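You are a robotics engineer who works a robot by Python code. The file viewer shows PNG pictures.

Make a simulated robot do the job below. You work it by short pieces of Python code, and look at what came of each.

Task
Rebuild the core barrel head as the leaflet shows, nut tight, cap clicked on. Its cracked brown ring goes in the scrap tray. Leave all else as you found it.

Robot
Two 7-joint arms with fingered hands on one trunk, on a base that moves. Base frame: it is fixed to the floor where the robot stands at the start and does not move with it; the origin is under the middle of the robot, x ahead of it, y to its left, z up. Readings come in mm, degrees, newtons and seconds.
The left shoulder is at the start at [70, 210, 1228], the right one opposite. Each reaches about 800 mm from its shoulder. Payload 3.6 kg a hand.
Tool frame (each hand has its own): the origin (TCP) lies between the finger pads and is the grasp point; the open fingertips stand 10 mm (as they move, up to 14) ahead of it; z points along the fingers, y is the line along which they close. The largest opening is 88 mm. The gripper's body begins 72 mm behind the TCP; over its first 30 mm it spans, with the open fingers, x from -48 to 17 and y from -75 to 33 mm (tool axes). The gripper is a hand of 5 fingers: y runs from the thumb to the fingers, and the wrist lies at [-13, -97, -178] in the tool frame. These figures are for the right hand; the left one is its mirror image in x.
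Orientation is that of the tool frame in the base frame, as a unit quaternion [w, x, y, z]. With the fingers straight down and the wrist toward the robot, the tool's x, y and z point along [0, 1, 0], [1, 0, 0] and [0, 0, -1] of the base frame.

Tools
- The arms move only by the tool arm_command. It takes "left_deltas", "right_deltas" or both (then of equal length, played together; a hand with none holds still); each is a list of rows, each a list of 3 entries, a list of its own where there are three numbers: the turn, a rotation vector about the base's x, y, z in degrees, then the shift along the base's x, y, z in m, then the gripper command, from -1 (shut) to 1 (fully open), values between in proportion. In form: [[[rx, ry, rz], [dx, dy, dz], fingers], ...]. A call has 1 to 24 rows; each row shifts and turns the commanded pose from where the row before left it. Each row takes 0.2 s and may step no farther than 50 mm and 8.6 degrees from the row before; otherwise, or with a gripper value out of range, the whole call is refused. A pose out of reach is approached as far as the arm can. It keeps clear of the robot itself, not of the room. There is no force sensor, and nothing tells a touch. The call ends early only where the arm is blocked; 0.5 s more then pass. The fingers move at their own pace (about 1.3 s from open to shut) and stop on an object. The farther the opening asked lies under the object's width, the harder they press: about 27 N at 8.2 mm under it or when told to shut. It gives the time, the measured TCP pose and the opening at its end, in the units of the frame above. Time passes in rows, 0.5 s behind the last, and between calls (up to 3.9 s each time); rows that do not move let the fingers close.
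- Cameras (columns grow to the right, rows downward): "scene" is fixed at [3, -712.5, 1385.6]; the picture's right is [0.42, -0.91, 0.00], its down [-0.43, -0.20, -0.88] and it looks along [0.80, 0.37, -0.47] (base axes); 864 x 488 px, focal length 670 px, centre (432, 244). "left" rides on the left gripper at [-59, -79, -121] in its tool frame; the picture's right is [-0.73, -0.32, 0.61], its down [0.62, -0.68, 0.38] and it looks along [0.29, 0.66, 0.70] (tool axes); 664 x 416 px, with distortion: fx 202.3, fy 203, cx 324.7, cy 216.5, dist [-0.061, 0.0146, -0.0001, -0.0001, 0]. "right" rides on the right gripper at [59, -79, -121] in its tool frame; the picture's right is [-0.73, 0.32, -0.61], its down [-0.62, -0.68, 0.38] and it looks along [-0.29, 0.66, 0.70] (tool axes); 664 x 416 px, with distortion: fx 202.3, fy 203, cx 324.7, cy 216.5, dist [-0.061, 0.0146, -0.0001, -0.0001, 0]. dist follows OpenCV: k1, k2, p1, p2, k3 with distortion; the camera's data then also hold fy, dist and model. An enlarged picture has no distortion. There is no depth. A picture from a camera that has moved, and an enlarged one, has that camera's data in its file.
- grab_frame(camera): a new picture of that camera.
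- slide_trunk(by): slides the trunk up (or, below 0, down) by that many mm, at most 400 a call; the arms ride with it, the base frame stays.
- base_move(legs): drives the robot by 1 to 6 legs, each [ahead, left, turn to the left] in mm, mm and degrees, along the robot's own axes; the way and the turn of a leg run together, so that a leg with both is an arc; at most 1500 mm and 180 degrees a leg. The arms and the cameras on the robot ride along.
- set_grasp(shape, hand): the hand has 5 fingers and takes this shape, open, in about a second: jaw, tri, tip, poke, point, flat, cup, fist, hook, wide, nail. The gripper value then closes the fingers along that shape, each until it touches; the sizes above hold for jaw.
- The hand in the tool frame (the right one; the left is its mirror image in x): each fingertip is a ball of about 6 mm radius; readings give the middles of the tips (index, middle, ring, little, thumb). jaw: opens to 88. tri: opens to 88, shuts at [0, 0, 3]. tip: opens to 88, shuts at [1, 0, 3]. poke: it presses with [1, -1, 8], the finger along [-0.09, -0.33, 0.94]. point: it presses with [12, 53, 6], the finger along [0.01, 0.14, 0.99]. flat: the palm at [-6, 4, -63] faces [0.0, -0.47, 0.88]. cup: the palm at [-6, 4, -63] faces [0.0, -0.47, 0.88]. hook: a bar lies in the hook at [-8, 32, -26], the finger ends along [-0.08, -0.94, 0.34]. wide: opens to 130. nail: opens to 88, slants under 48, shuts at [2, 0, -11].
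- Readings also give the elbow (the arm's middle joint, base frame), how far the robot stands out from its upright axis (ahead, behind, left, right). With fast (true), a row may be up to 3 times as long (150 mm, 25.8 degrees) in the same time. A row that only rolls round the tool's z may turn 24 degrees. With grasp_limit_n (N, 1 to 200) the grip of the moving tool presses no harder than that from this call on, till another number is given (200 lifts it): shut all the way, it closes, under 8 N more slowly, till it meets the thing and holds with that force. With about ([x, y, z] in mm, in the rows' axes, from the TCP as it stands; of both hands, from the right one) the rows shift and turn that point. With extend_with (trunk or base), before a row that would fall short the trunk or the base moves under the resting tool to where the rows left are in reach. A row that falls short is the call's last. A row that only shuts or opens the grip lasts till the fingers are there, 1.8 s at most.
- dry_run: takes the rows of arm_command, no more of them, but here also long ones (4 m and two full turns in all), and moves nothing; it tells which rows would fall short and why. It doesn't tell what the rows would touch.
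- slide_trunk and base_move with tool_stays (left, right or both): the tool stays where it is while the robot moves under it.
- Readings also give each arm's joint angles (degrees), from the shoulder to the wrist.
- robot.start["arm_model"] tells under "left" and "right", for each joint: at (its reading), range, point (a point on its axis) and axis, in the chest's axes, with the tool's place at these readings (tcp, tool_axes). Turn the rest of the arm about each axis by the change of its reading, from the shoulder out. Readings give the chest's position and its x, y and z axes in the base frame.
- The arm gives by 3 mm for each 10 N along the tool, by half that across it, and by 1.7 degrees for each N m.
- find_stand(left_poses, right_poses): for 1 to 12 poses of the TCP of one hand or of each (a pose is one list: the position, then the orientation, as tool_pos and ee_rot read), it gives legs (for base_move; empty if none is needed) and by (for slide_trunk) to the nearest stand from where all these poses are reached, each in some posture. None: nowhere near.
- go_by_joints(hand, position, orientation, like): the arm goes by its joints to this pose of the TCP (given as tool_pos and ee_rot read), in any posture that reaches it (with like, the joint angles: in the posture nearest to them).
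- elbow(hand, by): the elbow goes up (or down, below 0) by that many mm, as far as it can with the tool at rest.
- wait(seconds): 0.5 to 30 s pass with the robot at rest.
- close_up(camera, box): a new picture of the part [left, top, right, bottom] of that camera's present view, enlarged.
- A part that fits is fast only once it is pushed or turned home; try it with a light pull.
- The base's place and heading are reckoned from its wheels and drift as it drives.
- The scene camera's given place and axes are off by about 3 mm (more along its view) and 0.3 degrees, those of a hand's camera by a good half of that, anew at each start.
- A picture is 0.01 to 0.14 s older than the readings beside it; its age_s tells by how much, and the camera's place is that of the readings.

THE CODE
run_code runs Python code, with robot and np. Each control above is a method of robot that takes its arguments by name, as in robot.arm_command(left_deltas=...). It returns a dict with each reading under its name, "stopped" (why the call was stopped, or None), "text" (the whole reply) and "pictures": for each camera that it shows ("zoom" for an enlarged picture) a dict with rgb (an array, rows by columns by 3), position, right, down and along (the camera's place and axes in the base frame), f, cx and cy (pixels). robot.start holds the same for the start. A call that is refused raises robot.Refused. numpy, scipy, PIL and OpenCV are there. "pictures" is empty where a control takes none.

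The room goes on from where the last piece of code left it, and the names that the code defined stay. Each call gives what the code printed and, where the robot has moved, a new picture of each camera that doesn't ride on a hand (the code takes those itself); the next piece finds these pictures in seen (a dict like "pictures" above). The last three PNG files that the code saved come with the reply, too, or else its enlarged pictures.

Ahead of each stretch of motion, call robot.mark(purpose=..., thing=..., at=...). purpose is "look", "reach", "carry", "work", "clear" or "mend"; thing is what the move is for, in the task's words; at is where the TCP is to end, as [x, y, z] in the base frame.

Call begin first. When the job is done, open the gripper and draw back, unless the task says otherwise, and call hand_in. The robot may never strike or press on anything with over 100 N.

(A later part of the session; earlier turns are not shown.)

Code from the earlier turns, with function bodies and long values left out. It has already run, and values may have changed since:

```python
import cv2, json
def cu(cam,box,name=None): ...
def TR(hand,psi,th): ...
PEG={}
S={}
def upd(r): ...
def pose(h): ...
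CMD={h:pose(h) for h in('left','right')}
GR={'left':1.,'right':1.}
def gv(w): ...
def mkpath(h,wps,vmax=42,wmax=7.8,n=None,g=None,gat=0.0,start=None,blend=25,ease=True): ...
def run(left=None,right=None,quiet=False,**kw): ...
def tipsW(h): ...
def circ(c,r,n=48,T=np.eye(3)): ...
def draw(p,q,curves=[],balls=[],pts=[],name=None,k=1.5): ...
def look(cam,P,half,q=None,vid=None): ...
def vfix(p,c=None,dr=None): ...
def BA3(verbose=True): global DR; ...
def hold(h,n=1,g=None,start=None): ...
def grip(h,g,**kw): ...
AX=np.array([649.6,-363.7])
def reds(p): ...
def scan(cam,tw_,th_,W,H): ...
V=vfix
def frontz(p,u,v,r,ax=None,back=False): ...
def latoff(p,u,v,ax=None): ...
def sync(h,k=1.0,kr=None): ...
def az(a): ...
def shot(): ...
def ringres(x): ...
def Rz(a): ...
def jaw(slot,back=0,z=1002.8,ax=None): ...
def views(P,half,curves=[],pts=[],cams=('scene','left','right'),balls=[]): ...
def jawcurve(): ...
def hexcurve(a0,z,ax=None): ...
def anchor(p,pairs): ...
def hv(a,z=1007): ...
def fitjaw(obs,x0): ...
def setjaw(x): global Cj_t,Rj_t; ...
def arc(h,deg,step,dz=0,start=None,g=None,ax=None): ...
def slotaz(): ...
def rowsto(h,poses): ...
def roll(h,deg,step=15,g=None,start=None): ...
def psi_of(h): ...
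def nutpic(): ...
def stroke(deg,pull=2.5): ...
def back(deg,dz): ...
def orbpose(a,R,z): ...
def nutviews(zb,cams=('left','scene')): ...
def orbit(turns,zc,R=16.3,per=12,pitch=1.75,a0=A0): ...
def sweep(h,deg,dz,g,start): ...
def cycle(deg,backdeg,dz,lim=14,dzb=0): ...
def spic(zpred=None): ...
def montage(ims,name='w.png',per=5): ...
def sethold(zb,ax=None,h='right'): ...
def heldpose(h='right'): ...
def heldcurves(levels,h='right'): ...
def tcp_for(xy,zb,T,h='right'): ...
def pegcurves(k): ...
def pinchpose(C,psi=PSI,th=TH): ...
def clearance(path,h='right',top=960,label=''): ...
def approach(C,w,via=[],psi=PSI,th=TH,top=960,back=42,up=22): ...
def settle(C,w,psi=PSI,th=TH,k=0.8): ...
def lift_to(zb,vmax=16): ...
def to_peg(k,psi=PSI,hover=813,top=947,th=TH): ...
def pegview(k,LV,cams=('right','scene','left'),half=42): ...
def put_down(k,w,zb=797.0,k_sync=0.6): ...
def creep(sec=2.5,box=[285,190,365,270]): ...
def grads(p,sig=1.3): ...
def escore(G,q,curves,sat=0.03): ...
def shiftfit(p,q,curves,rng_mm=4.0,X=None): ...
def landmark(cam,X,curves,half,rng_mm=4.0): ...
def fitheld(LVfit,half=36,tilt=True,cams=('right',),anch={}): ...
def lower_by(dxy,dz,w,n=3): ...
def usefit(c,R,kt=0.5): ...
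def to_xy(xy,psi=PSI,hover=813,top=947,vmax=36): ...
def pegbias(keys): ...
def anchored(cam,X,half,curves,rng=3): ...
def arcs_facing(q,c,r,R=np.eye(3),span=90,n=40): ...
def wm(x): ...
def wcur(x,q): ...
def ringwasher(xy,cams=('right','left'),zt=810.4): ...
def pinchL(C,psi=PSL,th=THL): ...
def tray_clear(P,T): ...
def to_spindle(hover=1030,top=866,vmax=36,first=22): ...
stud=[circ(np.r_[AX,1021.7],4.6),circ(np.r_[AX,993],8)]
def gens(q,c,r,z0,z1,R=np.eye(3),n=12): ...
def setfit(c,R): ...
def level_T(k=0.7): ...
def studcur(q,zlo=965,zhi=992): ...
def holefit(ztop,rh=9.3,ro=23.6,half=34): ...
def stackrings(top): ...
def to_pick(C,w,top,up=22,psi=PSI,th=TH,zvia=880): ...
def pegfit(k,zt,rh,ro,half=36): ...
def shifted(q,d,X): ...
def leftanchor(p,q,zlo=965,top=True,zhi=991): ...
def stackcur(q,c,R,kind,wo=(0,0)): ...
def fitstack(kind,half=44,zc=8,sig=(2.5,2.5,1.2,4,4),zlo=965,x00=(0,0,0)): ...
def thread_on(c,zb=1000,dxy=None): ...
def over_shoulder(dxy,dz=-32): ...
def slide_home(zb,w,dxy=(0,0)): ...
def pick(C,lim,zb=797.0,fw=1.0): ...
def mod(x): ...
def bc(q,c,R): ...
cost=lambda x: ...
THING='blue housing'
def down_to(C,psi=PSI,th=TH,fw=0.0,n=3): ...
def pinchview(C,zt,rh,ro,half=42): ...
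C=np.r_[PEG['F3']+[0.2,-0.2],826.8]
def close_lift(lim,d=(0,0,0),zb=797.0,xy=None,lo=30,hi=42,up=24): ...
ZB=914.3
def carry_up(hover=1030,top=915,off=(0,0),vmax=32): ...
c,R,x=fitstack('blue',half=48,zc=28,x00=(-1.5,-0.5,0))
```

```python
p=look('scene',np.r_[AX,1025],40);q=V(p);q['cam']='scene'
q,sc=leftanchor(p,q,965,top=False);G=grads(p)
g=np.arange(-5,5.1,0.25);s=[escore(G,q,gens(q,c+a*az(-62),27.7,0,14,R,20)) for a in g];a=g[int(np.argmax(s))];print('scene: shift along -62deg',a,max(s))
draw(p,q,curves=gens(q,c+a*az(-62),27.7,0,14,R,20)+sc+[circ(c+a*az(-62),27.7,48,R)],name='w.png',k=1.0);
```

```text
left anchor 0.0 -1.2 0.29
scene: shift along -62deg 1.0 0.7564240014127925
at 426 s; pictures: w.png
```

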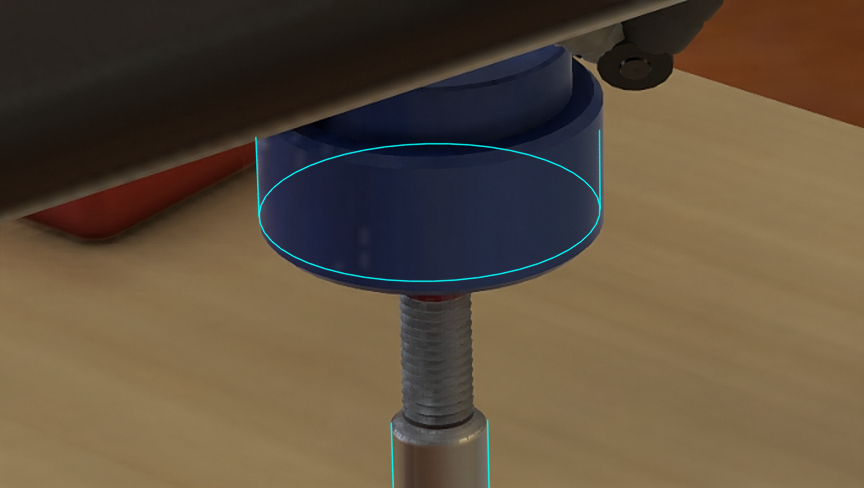

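```python
c2=c+1.2*az(-62)+[0,0,-1.3];setfit(c2,R);thread_on(c2,zb=998,dxy=(-1.1,-1.2))
def sidefit(r,z0,z1,half=42,zlo=965):
    c,R=heldpose();A=[];B=[]
    for cam in ('scene','left'):
        p=look(cam,c+[0,0,0],half);q=V(p);q['cam']=cam;G=grads(p);d=c-q['position'];u=np.cross(d,[0,0,1]);u/=np.linalg.norm(u);g=np.arange(-4,4.1,0.2)
        s0=[escore(G,q,gens(q,np.r_[AX,0]+a*u,8,zlo,min(991,c[2]-14),n=20)) for a in g];a0=g[int(np.argmax(s0))]
        s=[escore(G,q,gens(q,c+a*u,r,z0,z1,R,20)) for a in g];a=g[int(np.argmax(s))]
        A.append(u[:2]);B.append((c[:2]-AX)@u[:2]+a-a0);print(cam,'shaft',round(a0,1),round(max(s0),2),'part',round(a,1),round(max(s),2))
        draw(p,q,curves=gens(q,c+a*u,r,z0,z1,R,20)+gens(q,np.r_[AX,0]+a0*u,8,zlo,min(991,c[2]-14),n=20),name='f_'+cam+'.png',k=1.0)
    o=np.linalg.solve(np.array(A),np.array(B));print('part bottom off axis',o);return o
o=sidefit(27.7,2,16)
```

```text
right pos [ 650.9 -365.9 1031.1] err [ 0.97  0.67 -0.84] rerr [-0.13  0.02  0.07] open 33.8 q [100.6, 19.6, -109.2, 114.1, 44.9, -57.2, 124.8] t 427.9 chest z 1229.3
[[-1.2, 22.5, 3.4], [-6.7, -2.0, -49.2], [-20.8, -3.8, -54.5], [-31.4, -5.3, -58.8], [-0.9, -27.8, 2.5]]
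scene shaft 0.0 0.65 part -1.0 0.69
left shaft -0.4 0.82 part 0.2 0.84
part bottom off axis [-0.46 -0.26]
at 428 s; pictures: scene, f_scene.png, f_left.png
```

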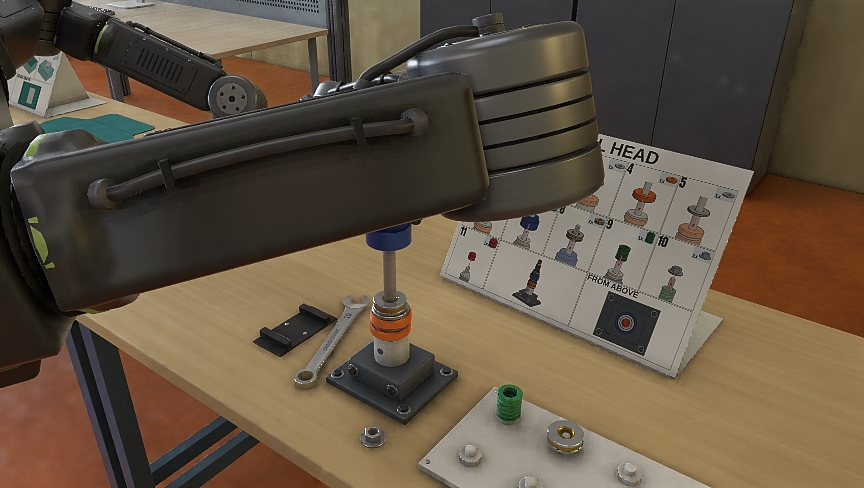

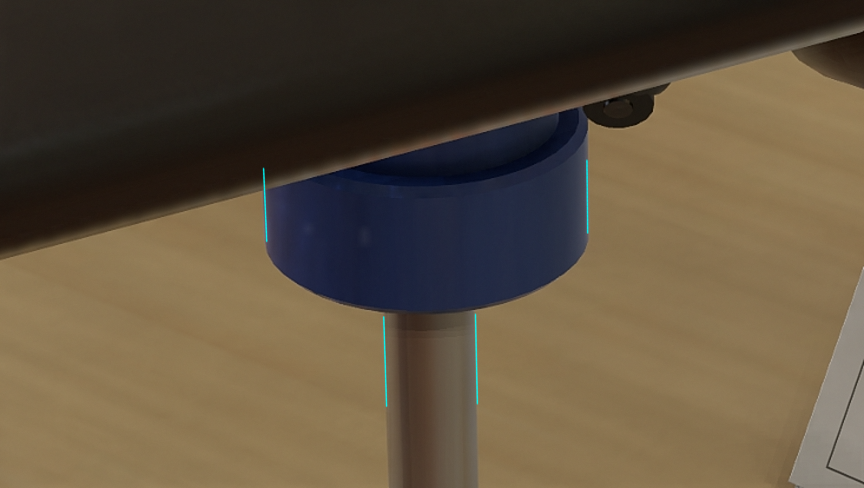

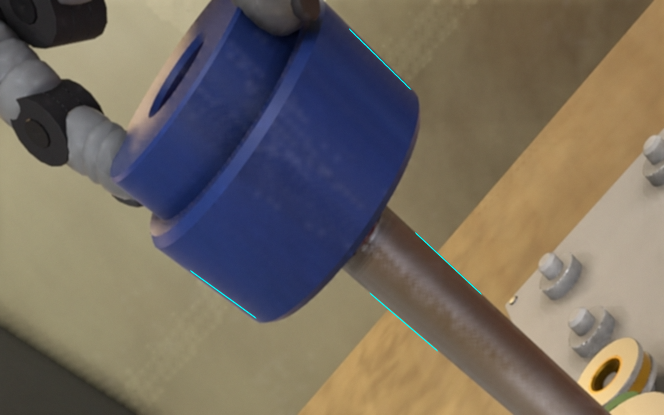

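```python
P,T=CMD['right'];run(right=mkpath('right',[(P+[0,0,-42],T)],vmax=8));print(S['right_fingertips'],heldpose()[0])
c,R=heldpose();views(c+[0,0,22],50,curves=heldcurves([(34.5,9.4),(34.5,22),(2,27.6)]),cams=('right','left'));
```

```text
right pos [ 650.5 -366.3  990.8] err [0.57 0.27 0.86] rerr [-0.13  0.02  0.07] open 33.8 q [95.5, 18.7, -111.6, 112.5, 38.1, -56.4, 127.3] t 429.8 chest z 1227.0
[[-1.2, 22.5, 3.4], [-6.7, -2.0, -49.2], [-20.8, -3.8, -54.5], [-31.4, -5.3, -58.8], [-0.9, -27.8, 2.5]] [ 649.34 -365.17  956.85]
at 430 s; pictures: scene, v_right.png, v_left.png
```

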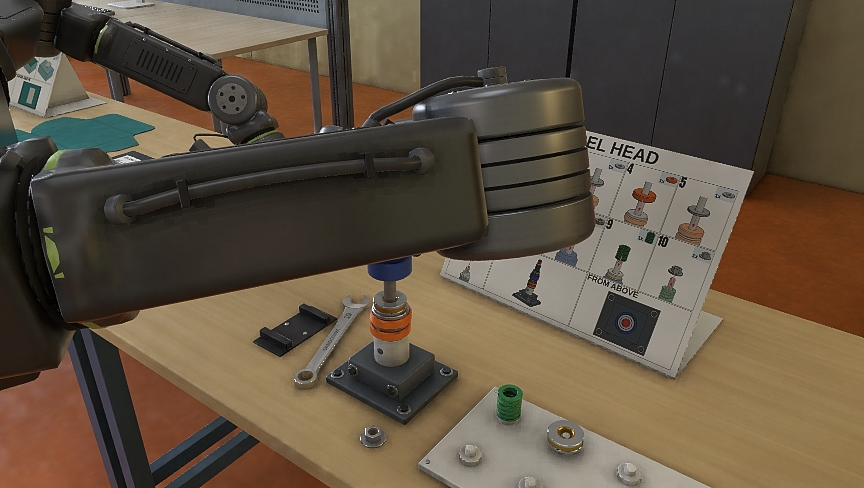

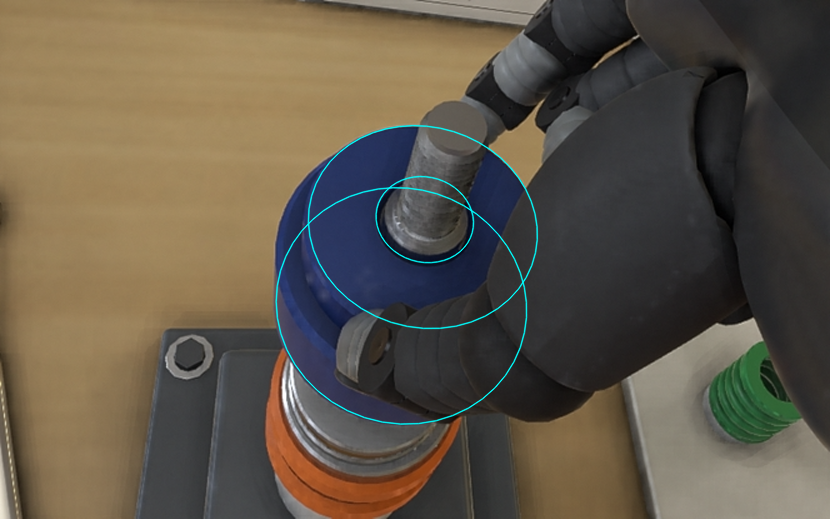

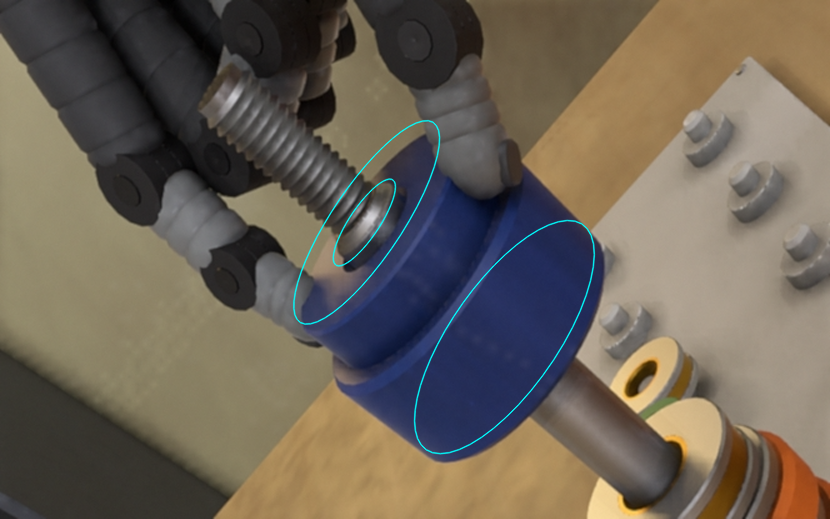

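```python
slide_home(915.6,72)
views(np.r_[AX,925],55,curves=stackrings(948)[-3:],cams=('left',))
THING='upper bearing';C=np.r_[PEG['F2'],803.6]
p=to_pick(C,64,948,up=20,zvia=900);run(right=p)
o=pegfit('F2',810,10.4,20.6,48)
```

```text
right pos [ 650.9 -367.4  948.7] err [ 0.97 -0.83  0.01] rerr [ 0.12  0.15 -0.08] open 73.7 q [91.2, 17.4, -114.7, 109.6, 31.9, -54.7, 130.2] t 432.6 chest z 1224.9
clear  {'cam': 75, 'brk': 95, 'wrist': 114, 'base': 76, 'body': 43, 'palm': 28, 'thenar': 43, 'thumb': 10, 'index': 14}
right pos [ 624.4 -613.   825.9] err [ 1.37  1.43 -0.25] rerr [ 0.12  0.15 -0.08] open 68.0 q [79.2, 36.2, -122.3, 79.5, 26.2, -12.9, 113.3] t 435.4 chest z 1228.4
part off peg (camera frame) (np.float64(3.3), np.float64(-0.9)) 0.58
at 435 s; pictures: scene, v_left.png, w.png
```

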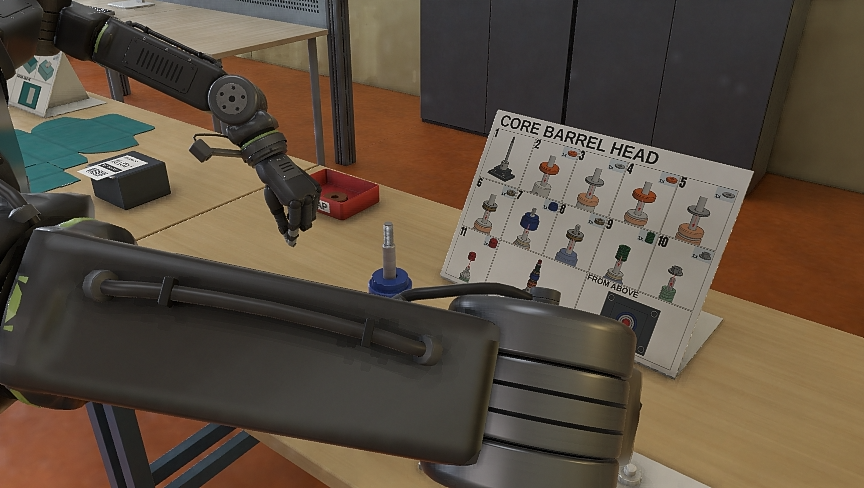

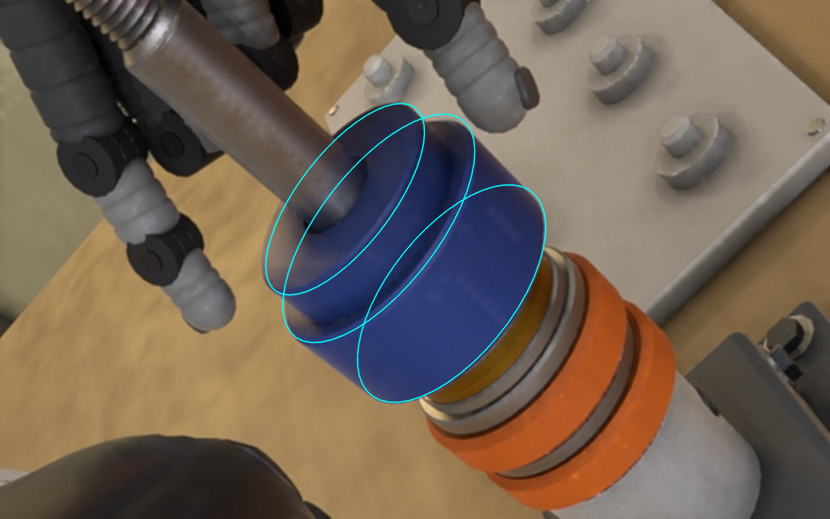

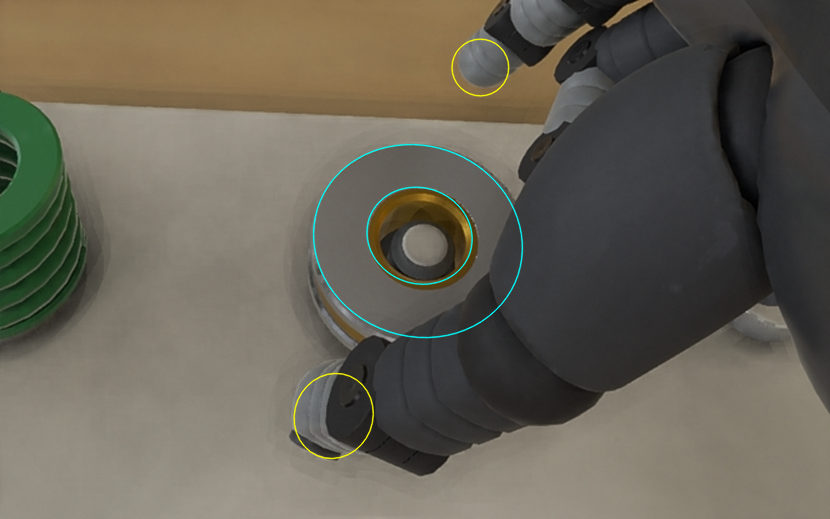

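```python
C=np.r_[PEG['F2']+[0.5,-1.4],803.4]
e=down_to(C,fw=-0.3);e2=pinchview(C,810,11.0,21.0)
views(C,42,curves=[circ(np.r_[C[:2],810],21),circ(np.r_[C[:2],797.4],21)],balls=tipsW('right')[[0,4]],cams=('left',));
```

```text
pinch off [-0.04  1.73  1.34] fw 1.4 [[ 656.14 -633.72  803.54]
 [ 592.54 -590.83  804.89]]
camera: part at [0.6 0.6] 0.65 pinch - part: fw 1.8 side 0.6
at 436 s; pictures: scene, w.png, v_left.png
```

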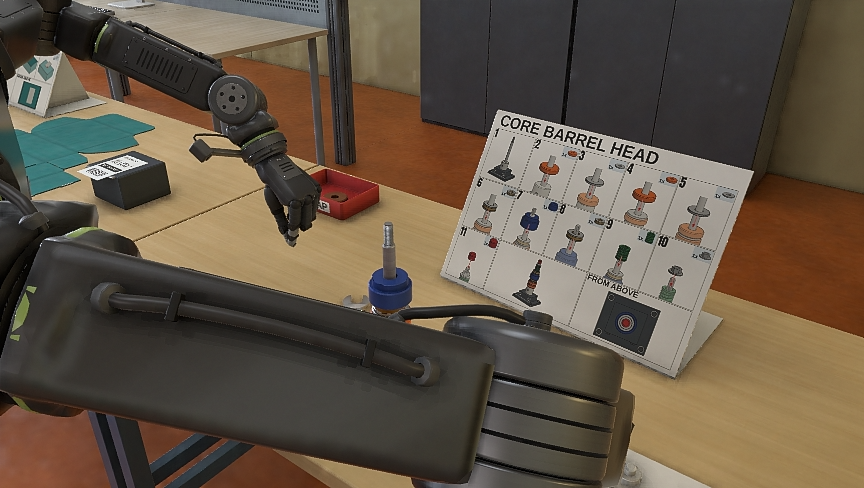

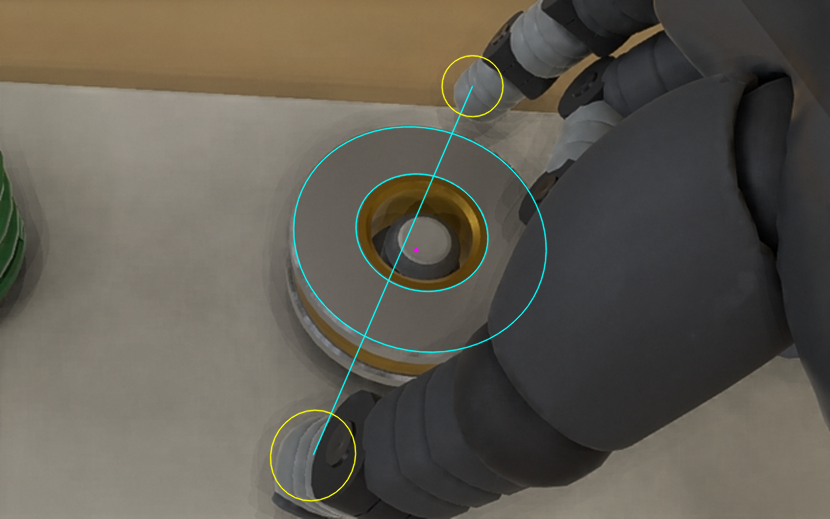

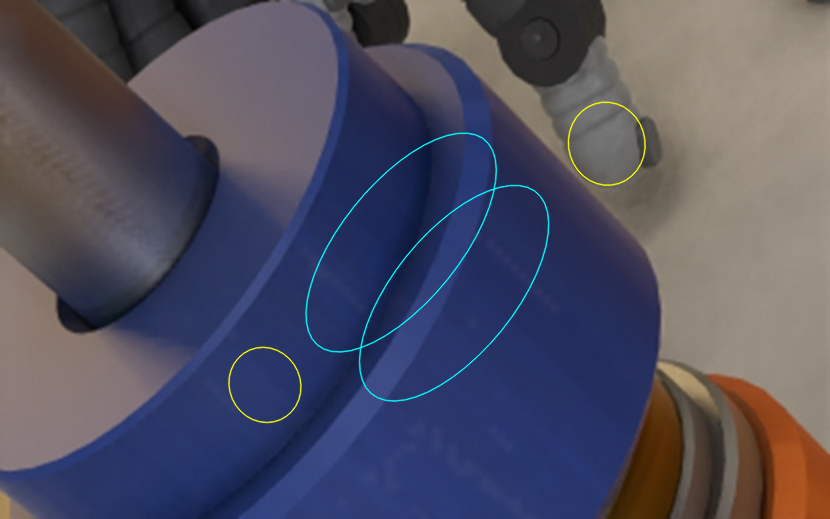

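```python
ZB=947.5
close_lift(8,-1.6*az(55)+[0,0,-1.0],xy=C[:2]+[-1.2,0.4])
c,R=heldpose();views(c+[0,0,6],42,curves=heldcurves([(13,11),(13,21),(0.4,21)]),balls=tipsW('right')[[0,4]],cams=('right',));
```

```text
right pos [ 622.9 -616.3  806.3] err [0.46 1.09 1.35] rerr [-0.05 -0.07 -0.04] open 32.3 q [75.3, 35.4, -120.2, 75.5, 24.5, -11.2, 112.6] t 438.8 chest z 1228.4
[[-0.3, 21.1, 3.9], [-7.9, -2.8, -41.9], [-20.7, -6.0, -49.2], [-29.7, -6.8, -54.2], [0.1, -26.7, 3.4]] [[ 641.08 -627.14  802.75]
 [ 602.01 -599.59  803.3 ]]
bottom centre in tool [-2.63 -0.98  9.13]
right pos [ 624.  -616.1  828.7] err [ 1.56  1.29 -0.25] rerr [-0.14 -0.14 -0.02] open 32.0 q [79.8, 36.6, -122.6, 79.6, 27.6, -12.5, 112.1] t 439.8 chest z 1228.4
[[0.8, 20.3, 3.2], [-6.9, -2.0, -48.8], [-19.8, -5.8, -54.1], [-31.1, -5.3, -58.2], [-0.1, -27.1, 2.2]]
at 440 s; pictures: scene, v_right.png
```

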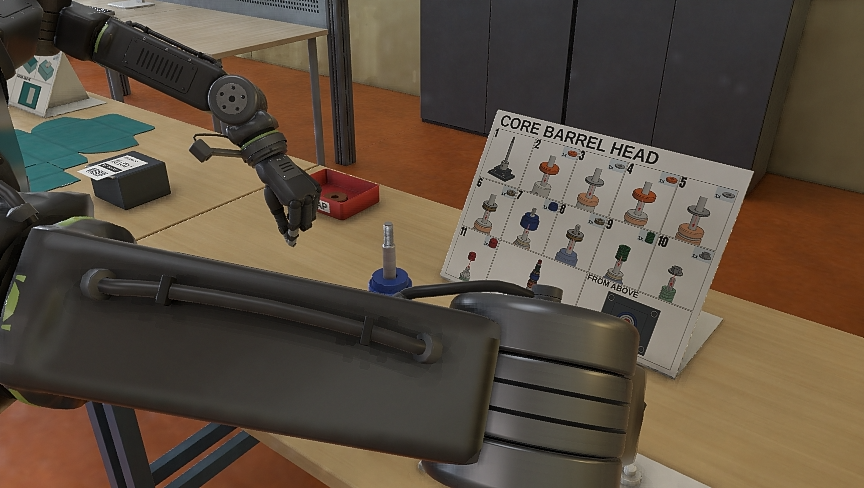

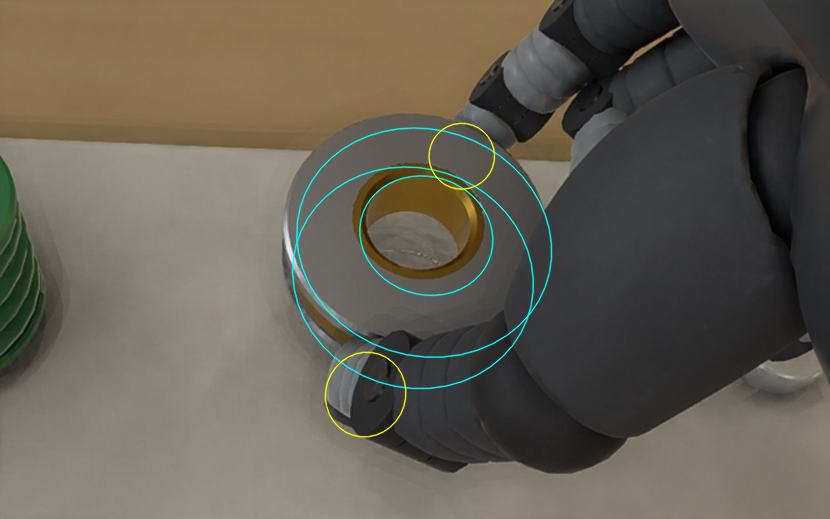

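```python
def creepval(sec=1.0,box=[285,215,345,265]):
    a=cu('right',box)['rgb'];upd(robot.wait(seconds=sec));b=cu('right',box)['rgb']
    def cen(x):
        h=cv2.cvtColor(np.ascontiguousarray(x),cv2.COLOR_RGB2HSV);m=(h[...,1]>150)&(h[...,0]>10)&(h[...,0]<30);y,x_=np.nonzero(m);return np.array([x_.mean(),y.mean()])
    d=cen(b)-cen(a);print('brass moved px',d);return np.linalg.norm(d)
if creepval()<2.5:
    carry_up(top=948,off=(0.7,1.0))
    c,R,x=fitstack('bearing',half=38,zc=6.5,x00=(0.7,1,0),zlo=970)
```

```text
brass moved px [-0.29 -0.85]
clear  {'cam': 126, 'brk': 155, 'wrist': 163, 'base': 121, 'body': 79, 'palm': 50, 'thenar': 78, 'thumb': 9, 'index': 9}
right pos [ 648.3 -367.8 1040.1] err [-0.27 -0.92  0.8 ] rerr [-0.14 -0.14 -0.02] open 32.0 q [108.4, 18.0, -115.3, 114.8, 47.4, -52.2, 129.7] t 444.6 chest z 1225.9
[[0.8, 20.3, 3.2], [-7.0, -2.4, -49.8], [-20.9, -3.3, -54.9], [-30.2, -5.2, -59.4], [-0.1, -27.1, 2.2]]
left anchor -0.6 0.0 0.73
fit [ 0.57  4.35  1.63  0.24  1.37 -0.01  0.05] score 1.17 bottom centre - axis [-0.53  2.43] z 1032.4 axis [ 0.02 -0.    1.  ]
at 445 s; pictures: scene, f_right.png, f_left.png
```

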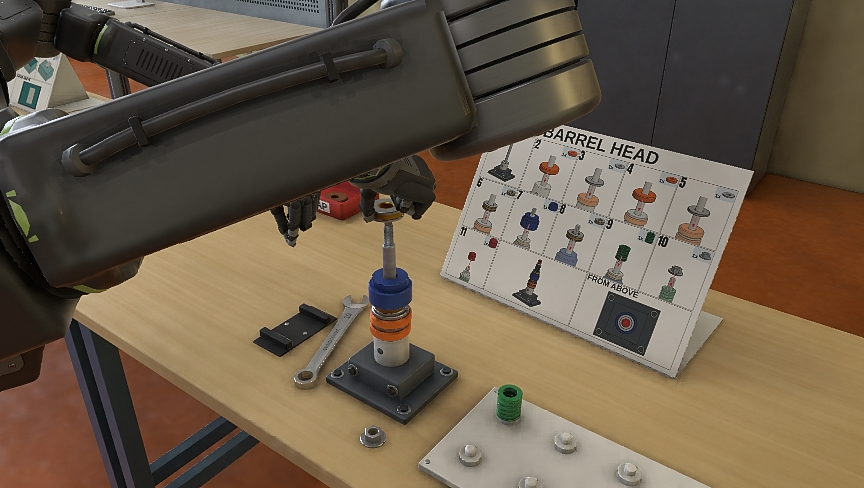

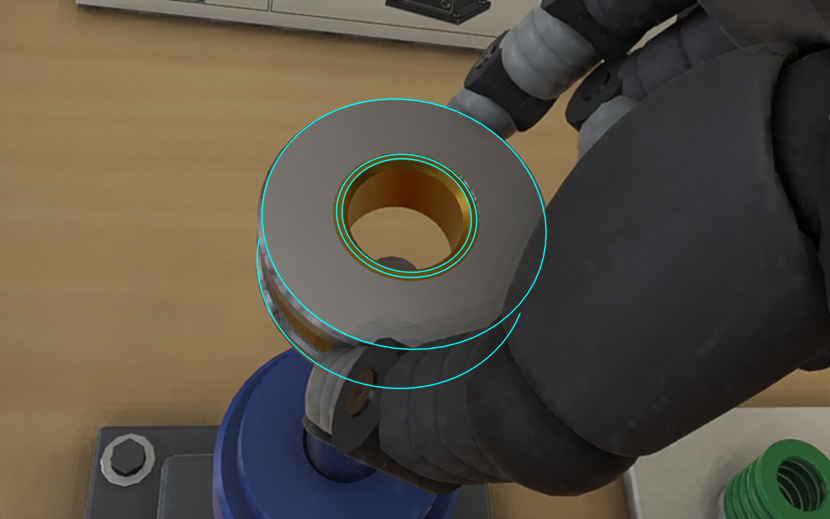

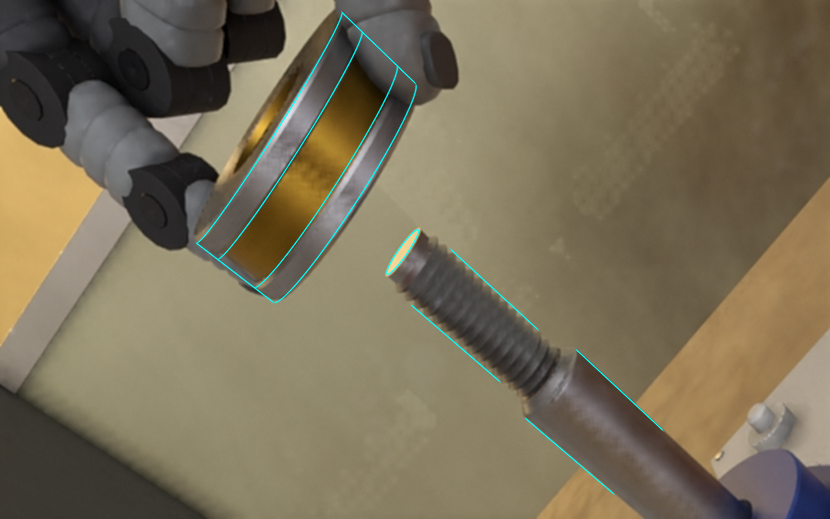

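```python
c2=c+[0,-0.8,-0.6];setfit(c2,R);thread_on(c2,zb=1001)
c,R=heldpose();off=holefit(c[2]+13,rh=11,ro=21)
o=sidefit(21,0.5,12.5,zlo=960)
```

```text
right pos [ 649.  -369.2 1008. ] err [-0.11 -0.7  -0.47] rerr [-0.2  -0.02 -0.05] open 32.0 q [104.0, 17.3, -117.2, 113.9, 41.3, -52.2, 132.3] t 446.2 chest z 1228.0
[[0.8, 20.3, 3.2], [-7.0, -2.4, -49.8], [-20.9, -3.3, -54.9], [-30.2, -5.2, -59.4], [1.3, -27.1, 2.5]]
stud shift [ 1.95 -1.42] 0.51 part off axis (np.float64(0.0), np.float64(0.8)) 0.64
scene shaft -0.2 0.63 part 4.0 0.19
left shaft -0.4 0.82 part -2.8 0.36
part bottom off axis [ 2.56 -3.24]
at 446 s; pictures: scene, w.png, f_scene.png, f_left.png
```

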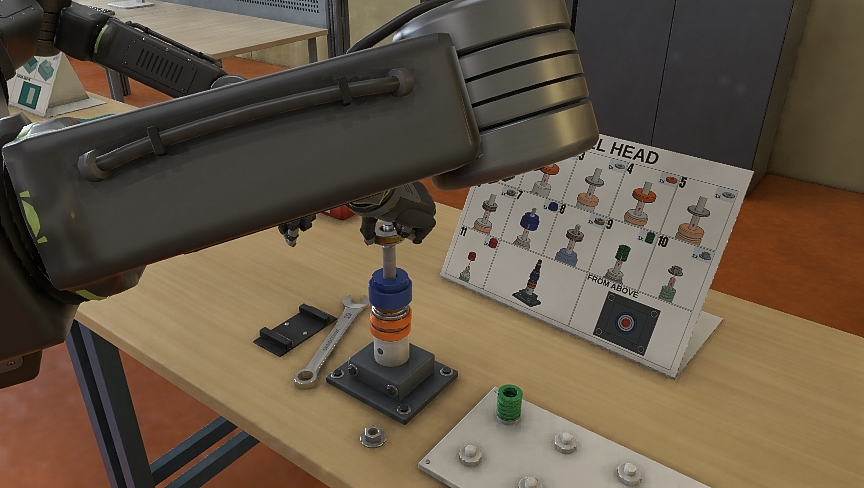

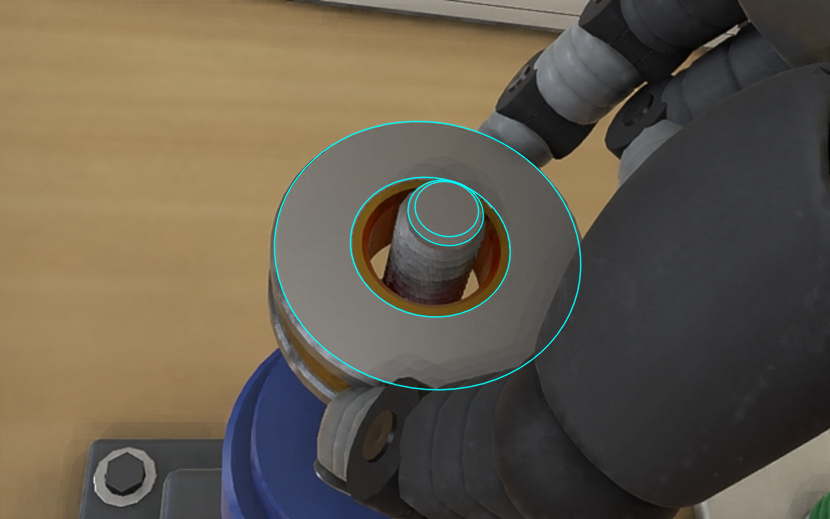

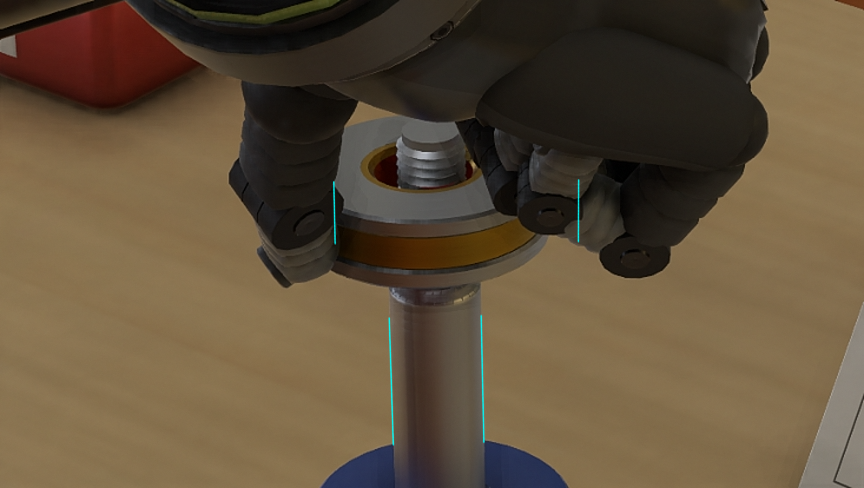

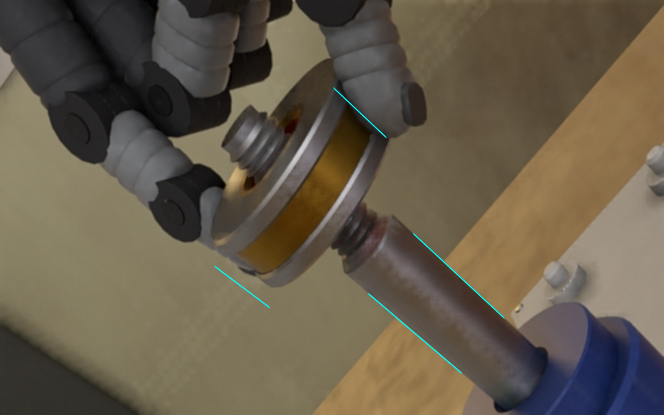

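```python
P,T=CMD['right'];c,_=heldpose();P1=P+[0.3,-0.8,-1];P2=P1+[0,0,-24];P3=P1+[0,0.5,948.3-c[2]+1]
p=[(P1,T,-1)]+mkpath('right',[(P2,T)],vmax=8,start=(P1,T),ease=False)+mkpath('right',[(P3+[0,0,5],T)],vmax=12,start=(P2,T),ease=False)+[(P3,T,-1)]*2+[(P3,T,gv(68))]
run(right=p)
views(np.r_[AX,950],55,curves=stackrings(961)[-2:],cams=('left','scene'));
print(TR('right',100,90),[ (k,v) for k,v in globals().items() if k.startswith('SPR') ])
```

```text
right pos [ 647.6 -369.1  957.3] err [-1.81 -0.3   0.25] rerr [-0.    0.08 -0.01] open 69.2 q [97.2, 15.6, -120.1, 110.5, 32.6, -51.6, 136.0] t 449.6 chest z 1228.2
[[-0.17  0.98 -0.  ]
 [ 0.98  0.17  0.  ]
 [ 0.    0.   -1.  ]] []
at 450 s; pictures: scene, v_left.png, v_scene.png
```

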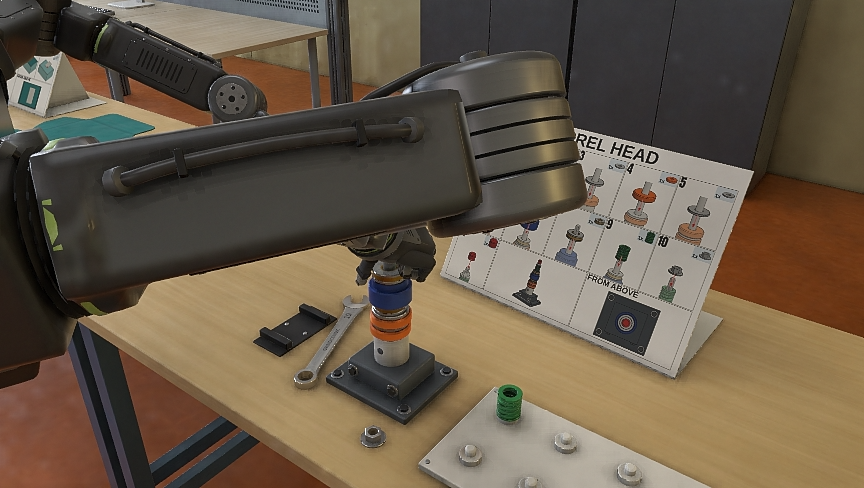

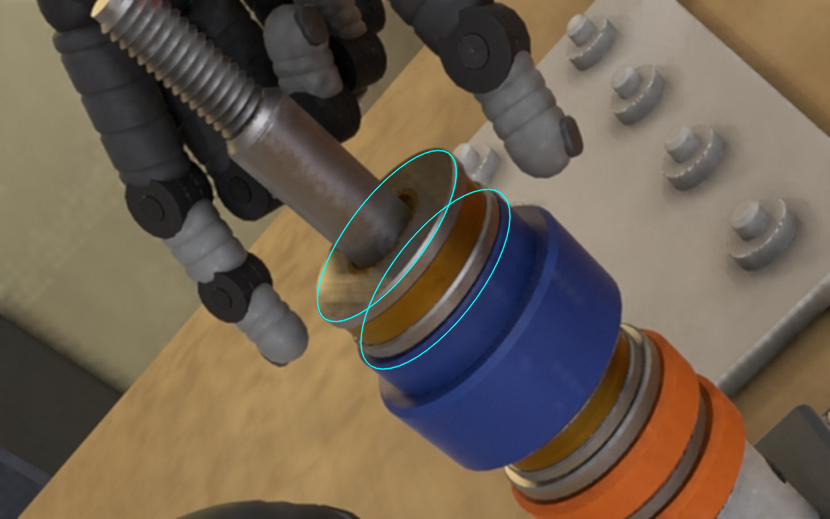

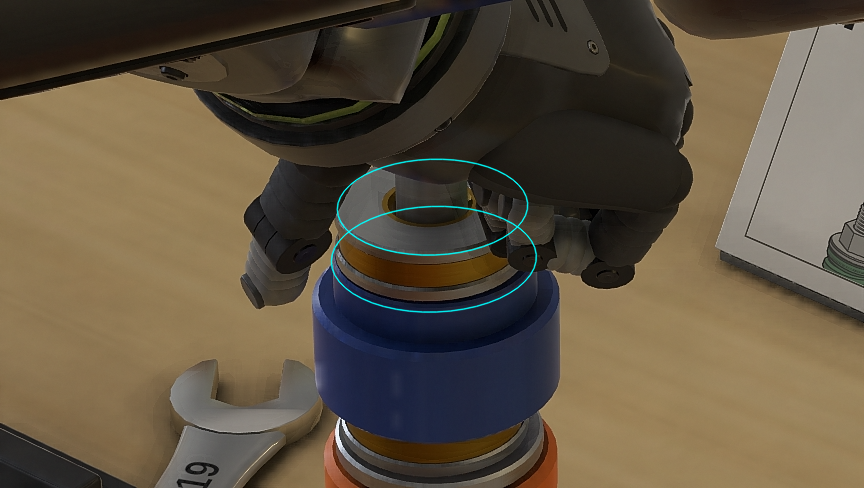

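```python
THING='green spring';TS=TR('right',100,90);Ps=np.r_[PEG['F1'],823.]
robot.mark(purpose='reach',thing=THING,at=list(Ps))
P0,T0=CMD['right'];b=P0-60*az(55)+[0,0,4]
p=mkpath('right',[(b,T0),(Ps+[-8,5,85],TR('right',92,85)),(Ps+[0,0,40],TS)],vmax=34,wmax=7.5,g=1.0,gat=0.3);clearance(p,top=961);run(right=p)
upd(robot.set_grasp(shape='tri',hand='right'));GR['right']=1.0
p=look('scene',np.r_[PEG['F1'],815],45);q=V(p);draw(p,q,curves=[circ(np.r_[PEG['F1'],832],15),circ(np.r_[PEG['F1'],797],15)],name='v_scene.png',k=1)
o=pegfit('F1',832.5,9.0,14.3,40)
```

```text
clear  {'cam': 80, 'brk': 99, 'wrist': 117, 'base': 78, 'body': 44, 'palm': 28, 'thenar': 42, 'thumb': 7, 'index': 12}
right pos [ 638.6 -533.   864.8] err [-0.63  1.52  1.8 ] rerr [ 0.01 -0.16  0.46] open 86.1 q [99.5, 18.3, -142.7, 85.9, 57.6, -8.5, 58.7] t 452.2 chest z 1227.7
part off peg (camera frame) (np.float64(0.3), np.float64(-0.9)) 0.6
at 453 s; pictures: scene, v_scene.png, w.png
```

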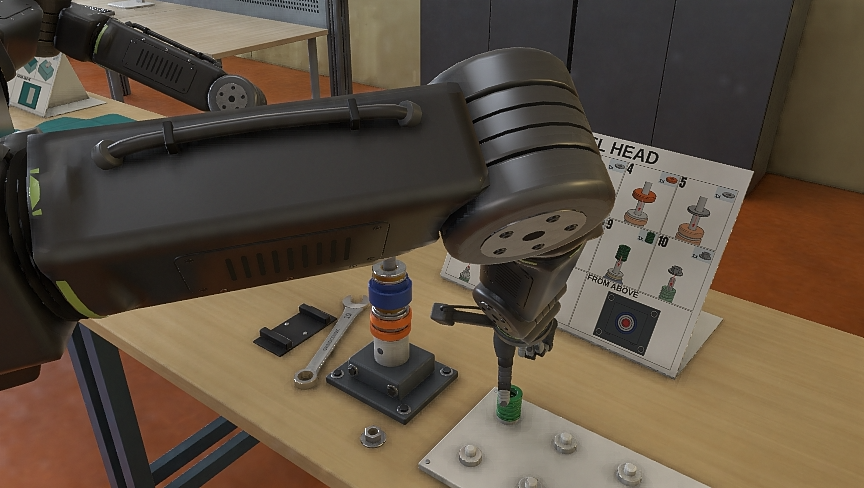

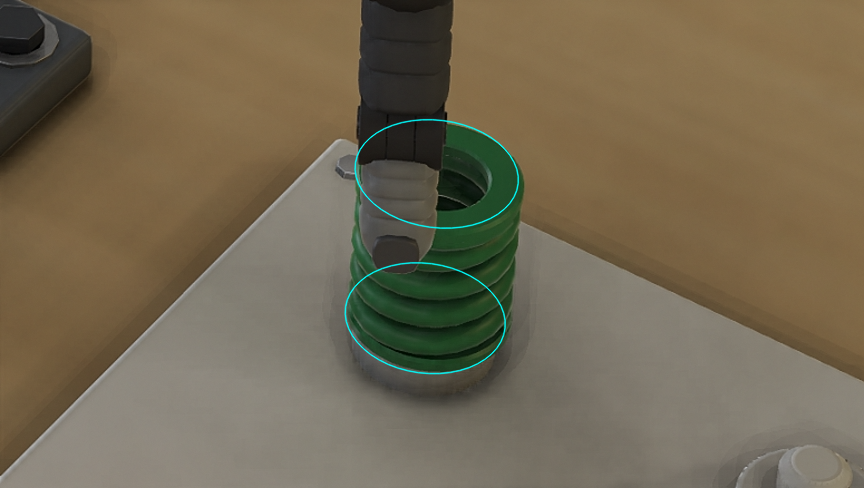

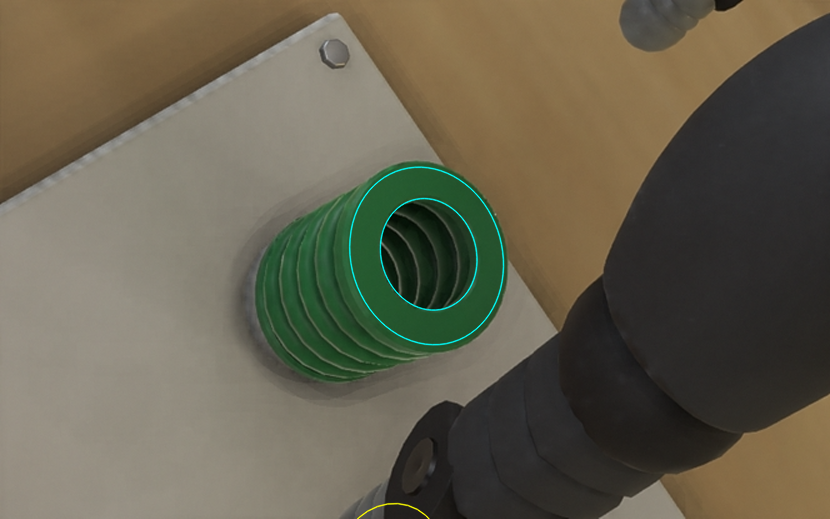

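```python
Cs=np.r_[PEG['F1']+[0.2,-0.9],823.]
sync('right',0.7,0.5);run(right=mkpath('right',[(Cs,TS)],n=4,g=gv(52)),quiet=True)
print('off',pose('right')[0]-Cs,S['right_fingertips'])
e=pose('right')[0]-Cs
ZB=960.5
close_lift(7,np.r_[-0.6*e[:2],0],xy=Cs[:2],lo=18,hi=32,up=22)
c,R=heldpose();views(c+[0,0,20],42,curves=heldcurves([(35.5,9),(35.5,14.5),(0.5,15)]),balls=tipsW('right')[[0,1,4]],cams=('right','scene'));
```

```text
off [-0.93 -1.58  0.3 ] [[6.4, 33.2, 2.7], [-6.6, 32.3, 3.1], [-21.4, -6.2, -47.7], [-30.6, -7.8, -50.8], [-0.5, -31.5, 2.5]]
right pos [ 639.  -535.9  822.6] err [-0.98 -1.43 -0.4 ] rerr [ 0.09 -0.07 -0.18] open 24.2 q [87.8, 21.8, -132.0, 80.0, 60.9, -13.3, 45.0] t 456.6 chest z 1226.1
[[6.0, 15.5, 3.4], [-6.6, 16.8, 2.5], [-21.0, -6.1, -50.6], [-30.4, -7.5, -55.7], [-0.2, -20.3, 2.5]] [[ 653.25 -527.34  819.23]
 [ 619.03 -539.55  820.07]]
bottom centre in tool [ 0.37  0.46 25.6 ]
right pos [ 639.6 -533.3  845.7] err [-0.38  1.17  0.7 ] rerr [ 0.09 -0.07 -0.18] open 24.0 q [88.5, 25.3, -126.8, 83.8, 64.7, -18.4, 38.4] t 457.8 chest z 1223.9
[[6.0, 15.5, 3.4], [-6.6, 16.8, 2.5], [-20.8, -5.6, -53.9], [-30.3, -6.0, -58.1], [-0.2, -20.3, 2.5]]
at 458 s; pictures: scene, v_right.png, v_scene.png
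```

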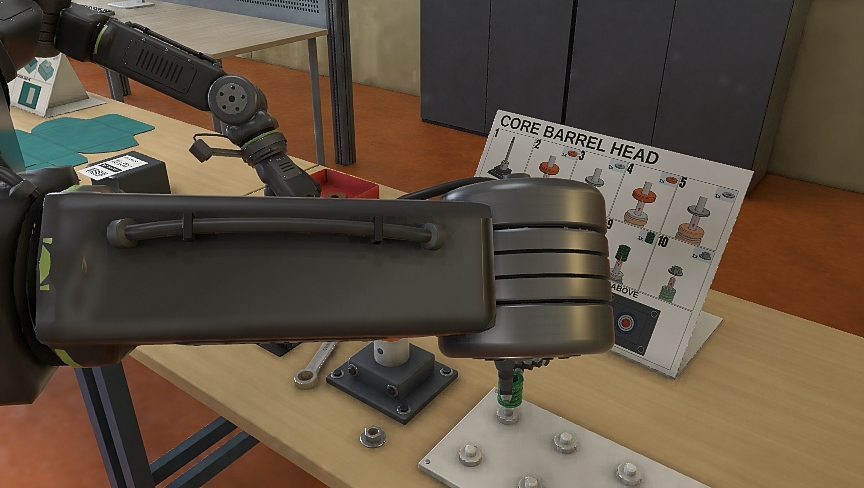

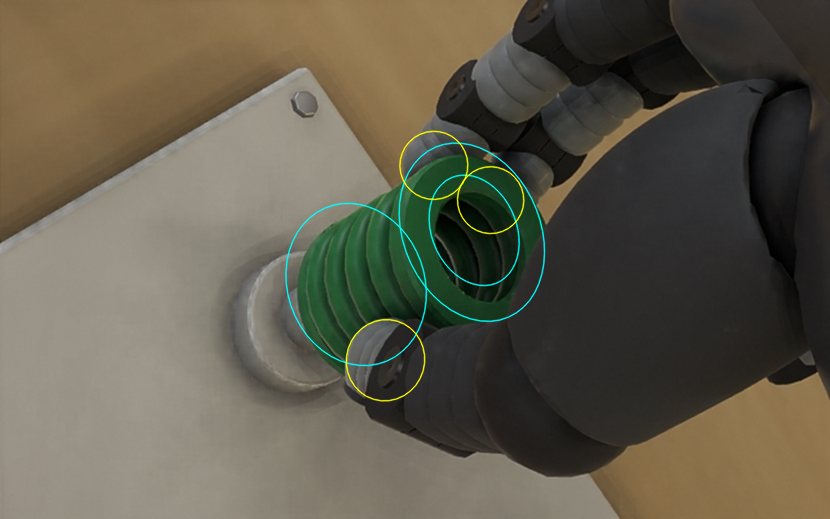

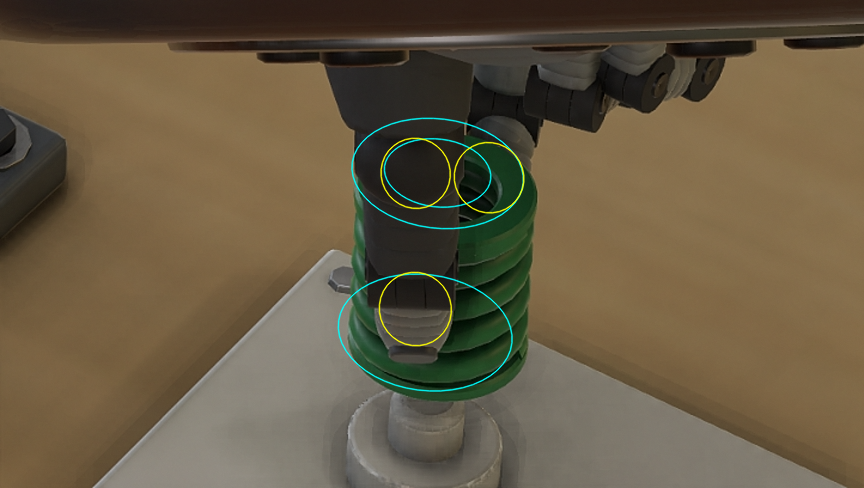

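```python
c,R=heldpose();setfit(c+[-1.5,-1.8,-0.8],R)
carry_up(top=961,hover=1030)
c,R=heldpose()
views(np.r_[AX,1030],45,curves=heldcurves([(35.5,9),(35.5,14.5),(0.5,15)])+stud);
```

```text
clear  {'cam': 99, 'brk': 131, 'wrist': 147, 'base': 124, 'body': 99, 'palm': 71, 'thenar': 95, 'thumb': 25, 'index': 25}
right pos [ 650.5 -362.6 1056.8] err [-0.2  -0.26  0.4 ] rerr [ 0.09 -0.07 -0.18] open 23.9 q [111.9, 14.2, -113.0, 104.8, 73.7, -43.7, 58.8] t 460.5 chest z 1228.4
[[6.0, 15.5, 3.4], [-6.6, 16.8, 2.5], [-20.8, -5.6, -53.9], [-30.3, -6.0, -58.1], [-0.2, -20.3, 2.5]]
at 460 s; pictures: scene, v_scene.png, v_left.png, v_right.png
```

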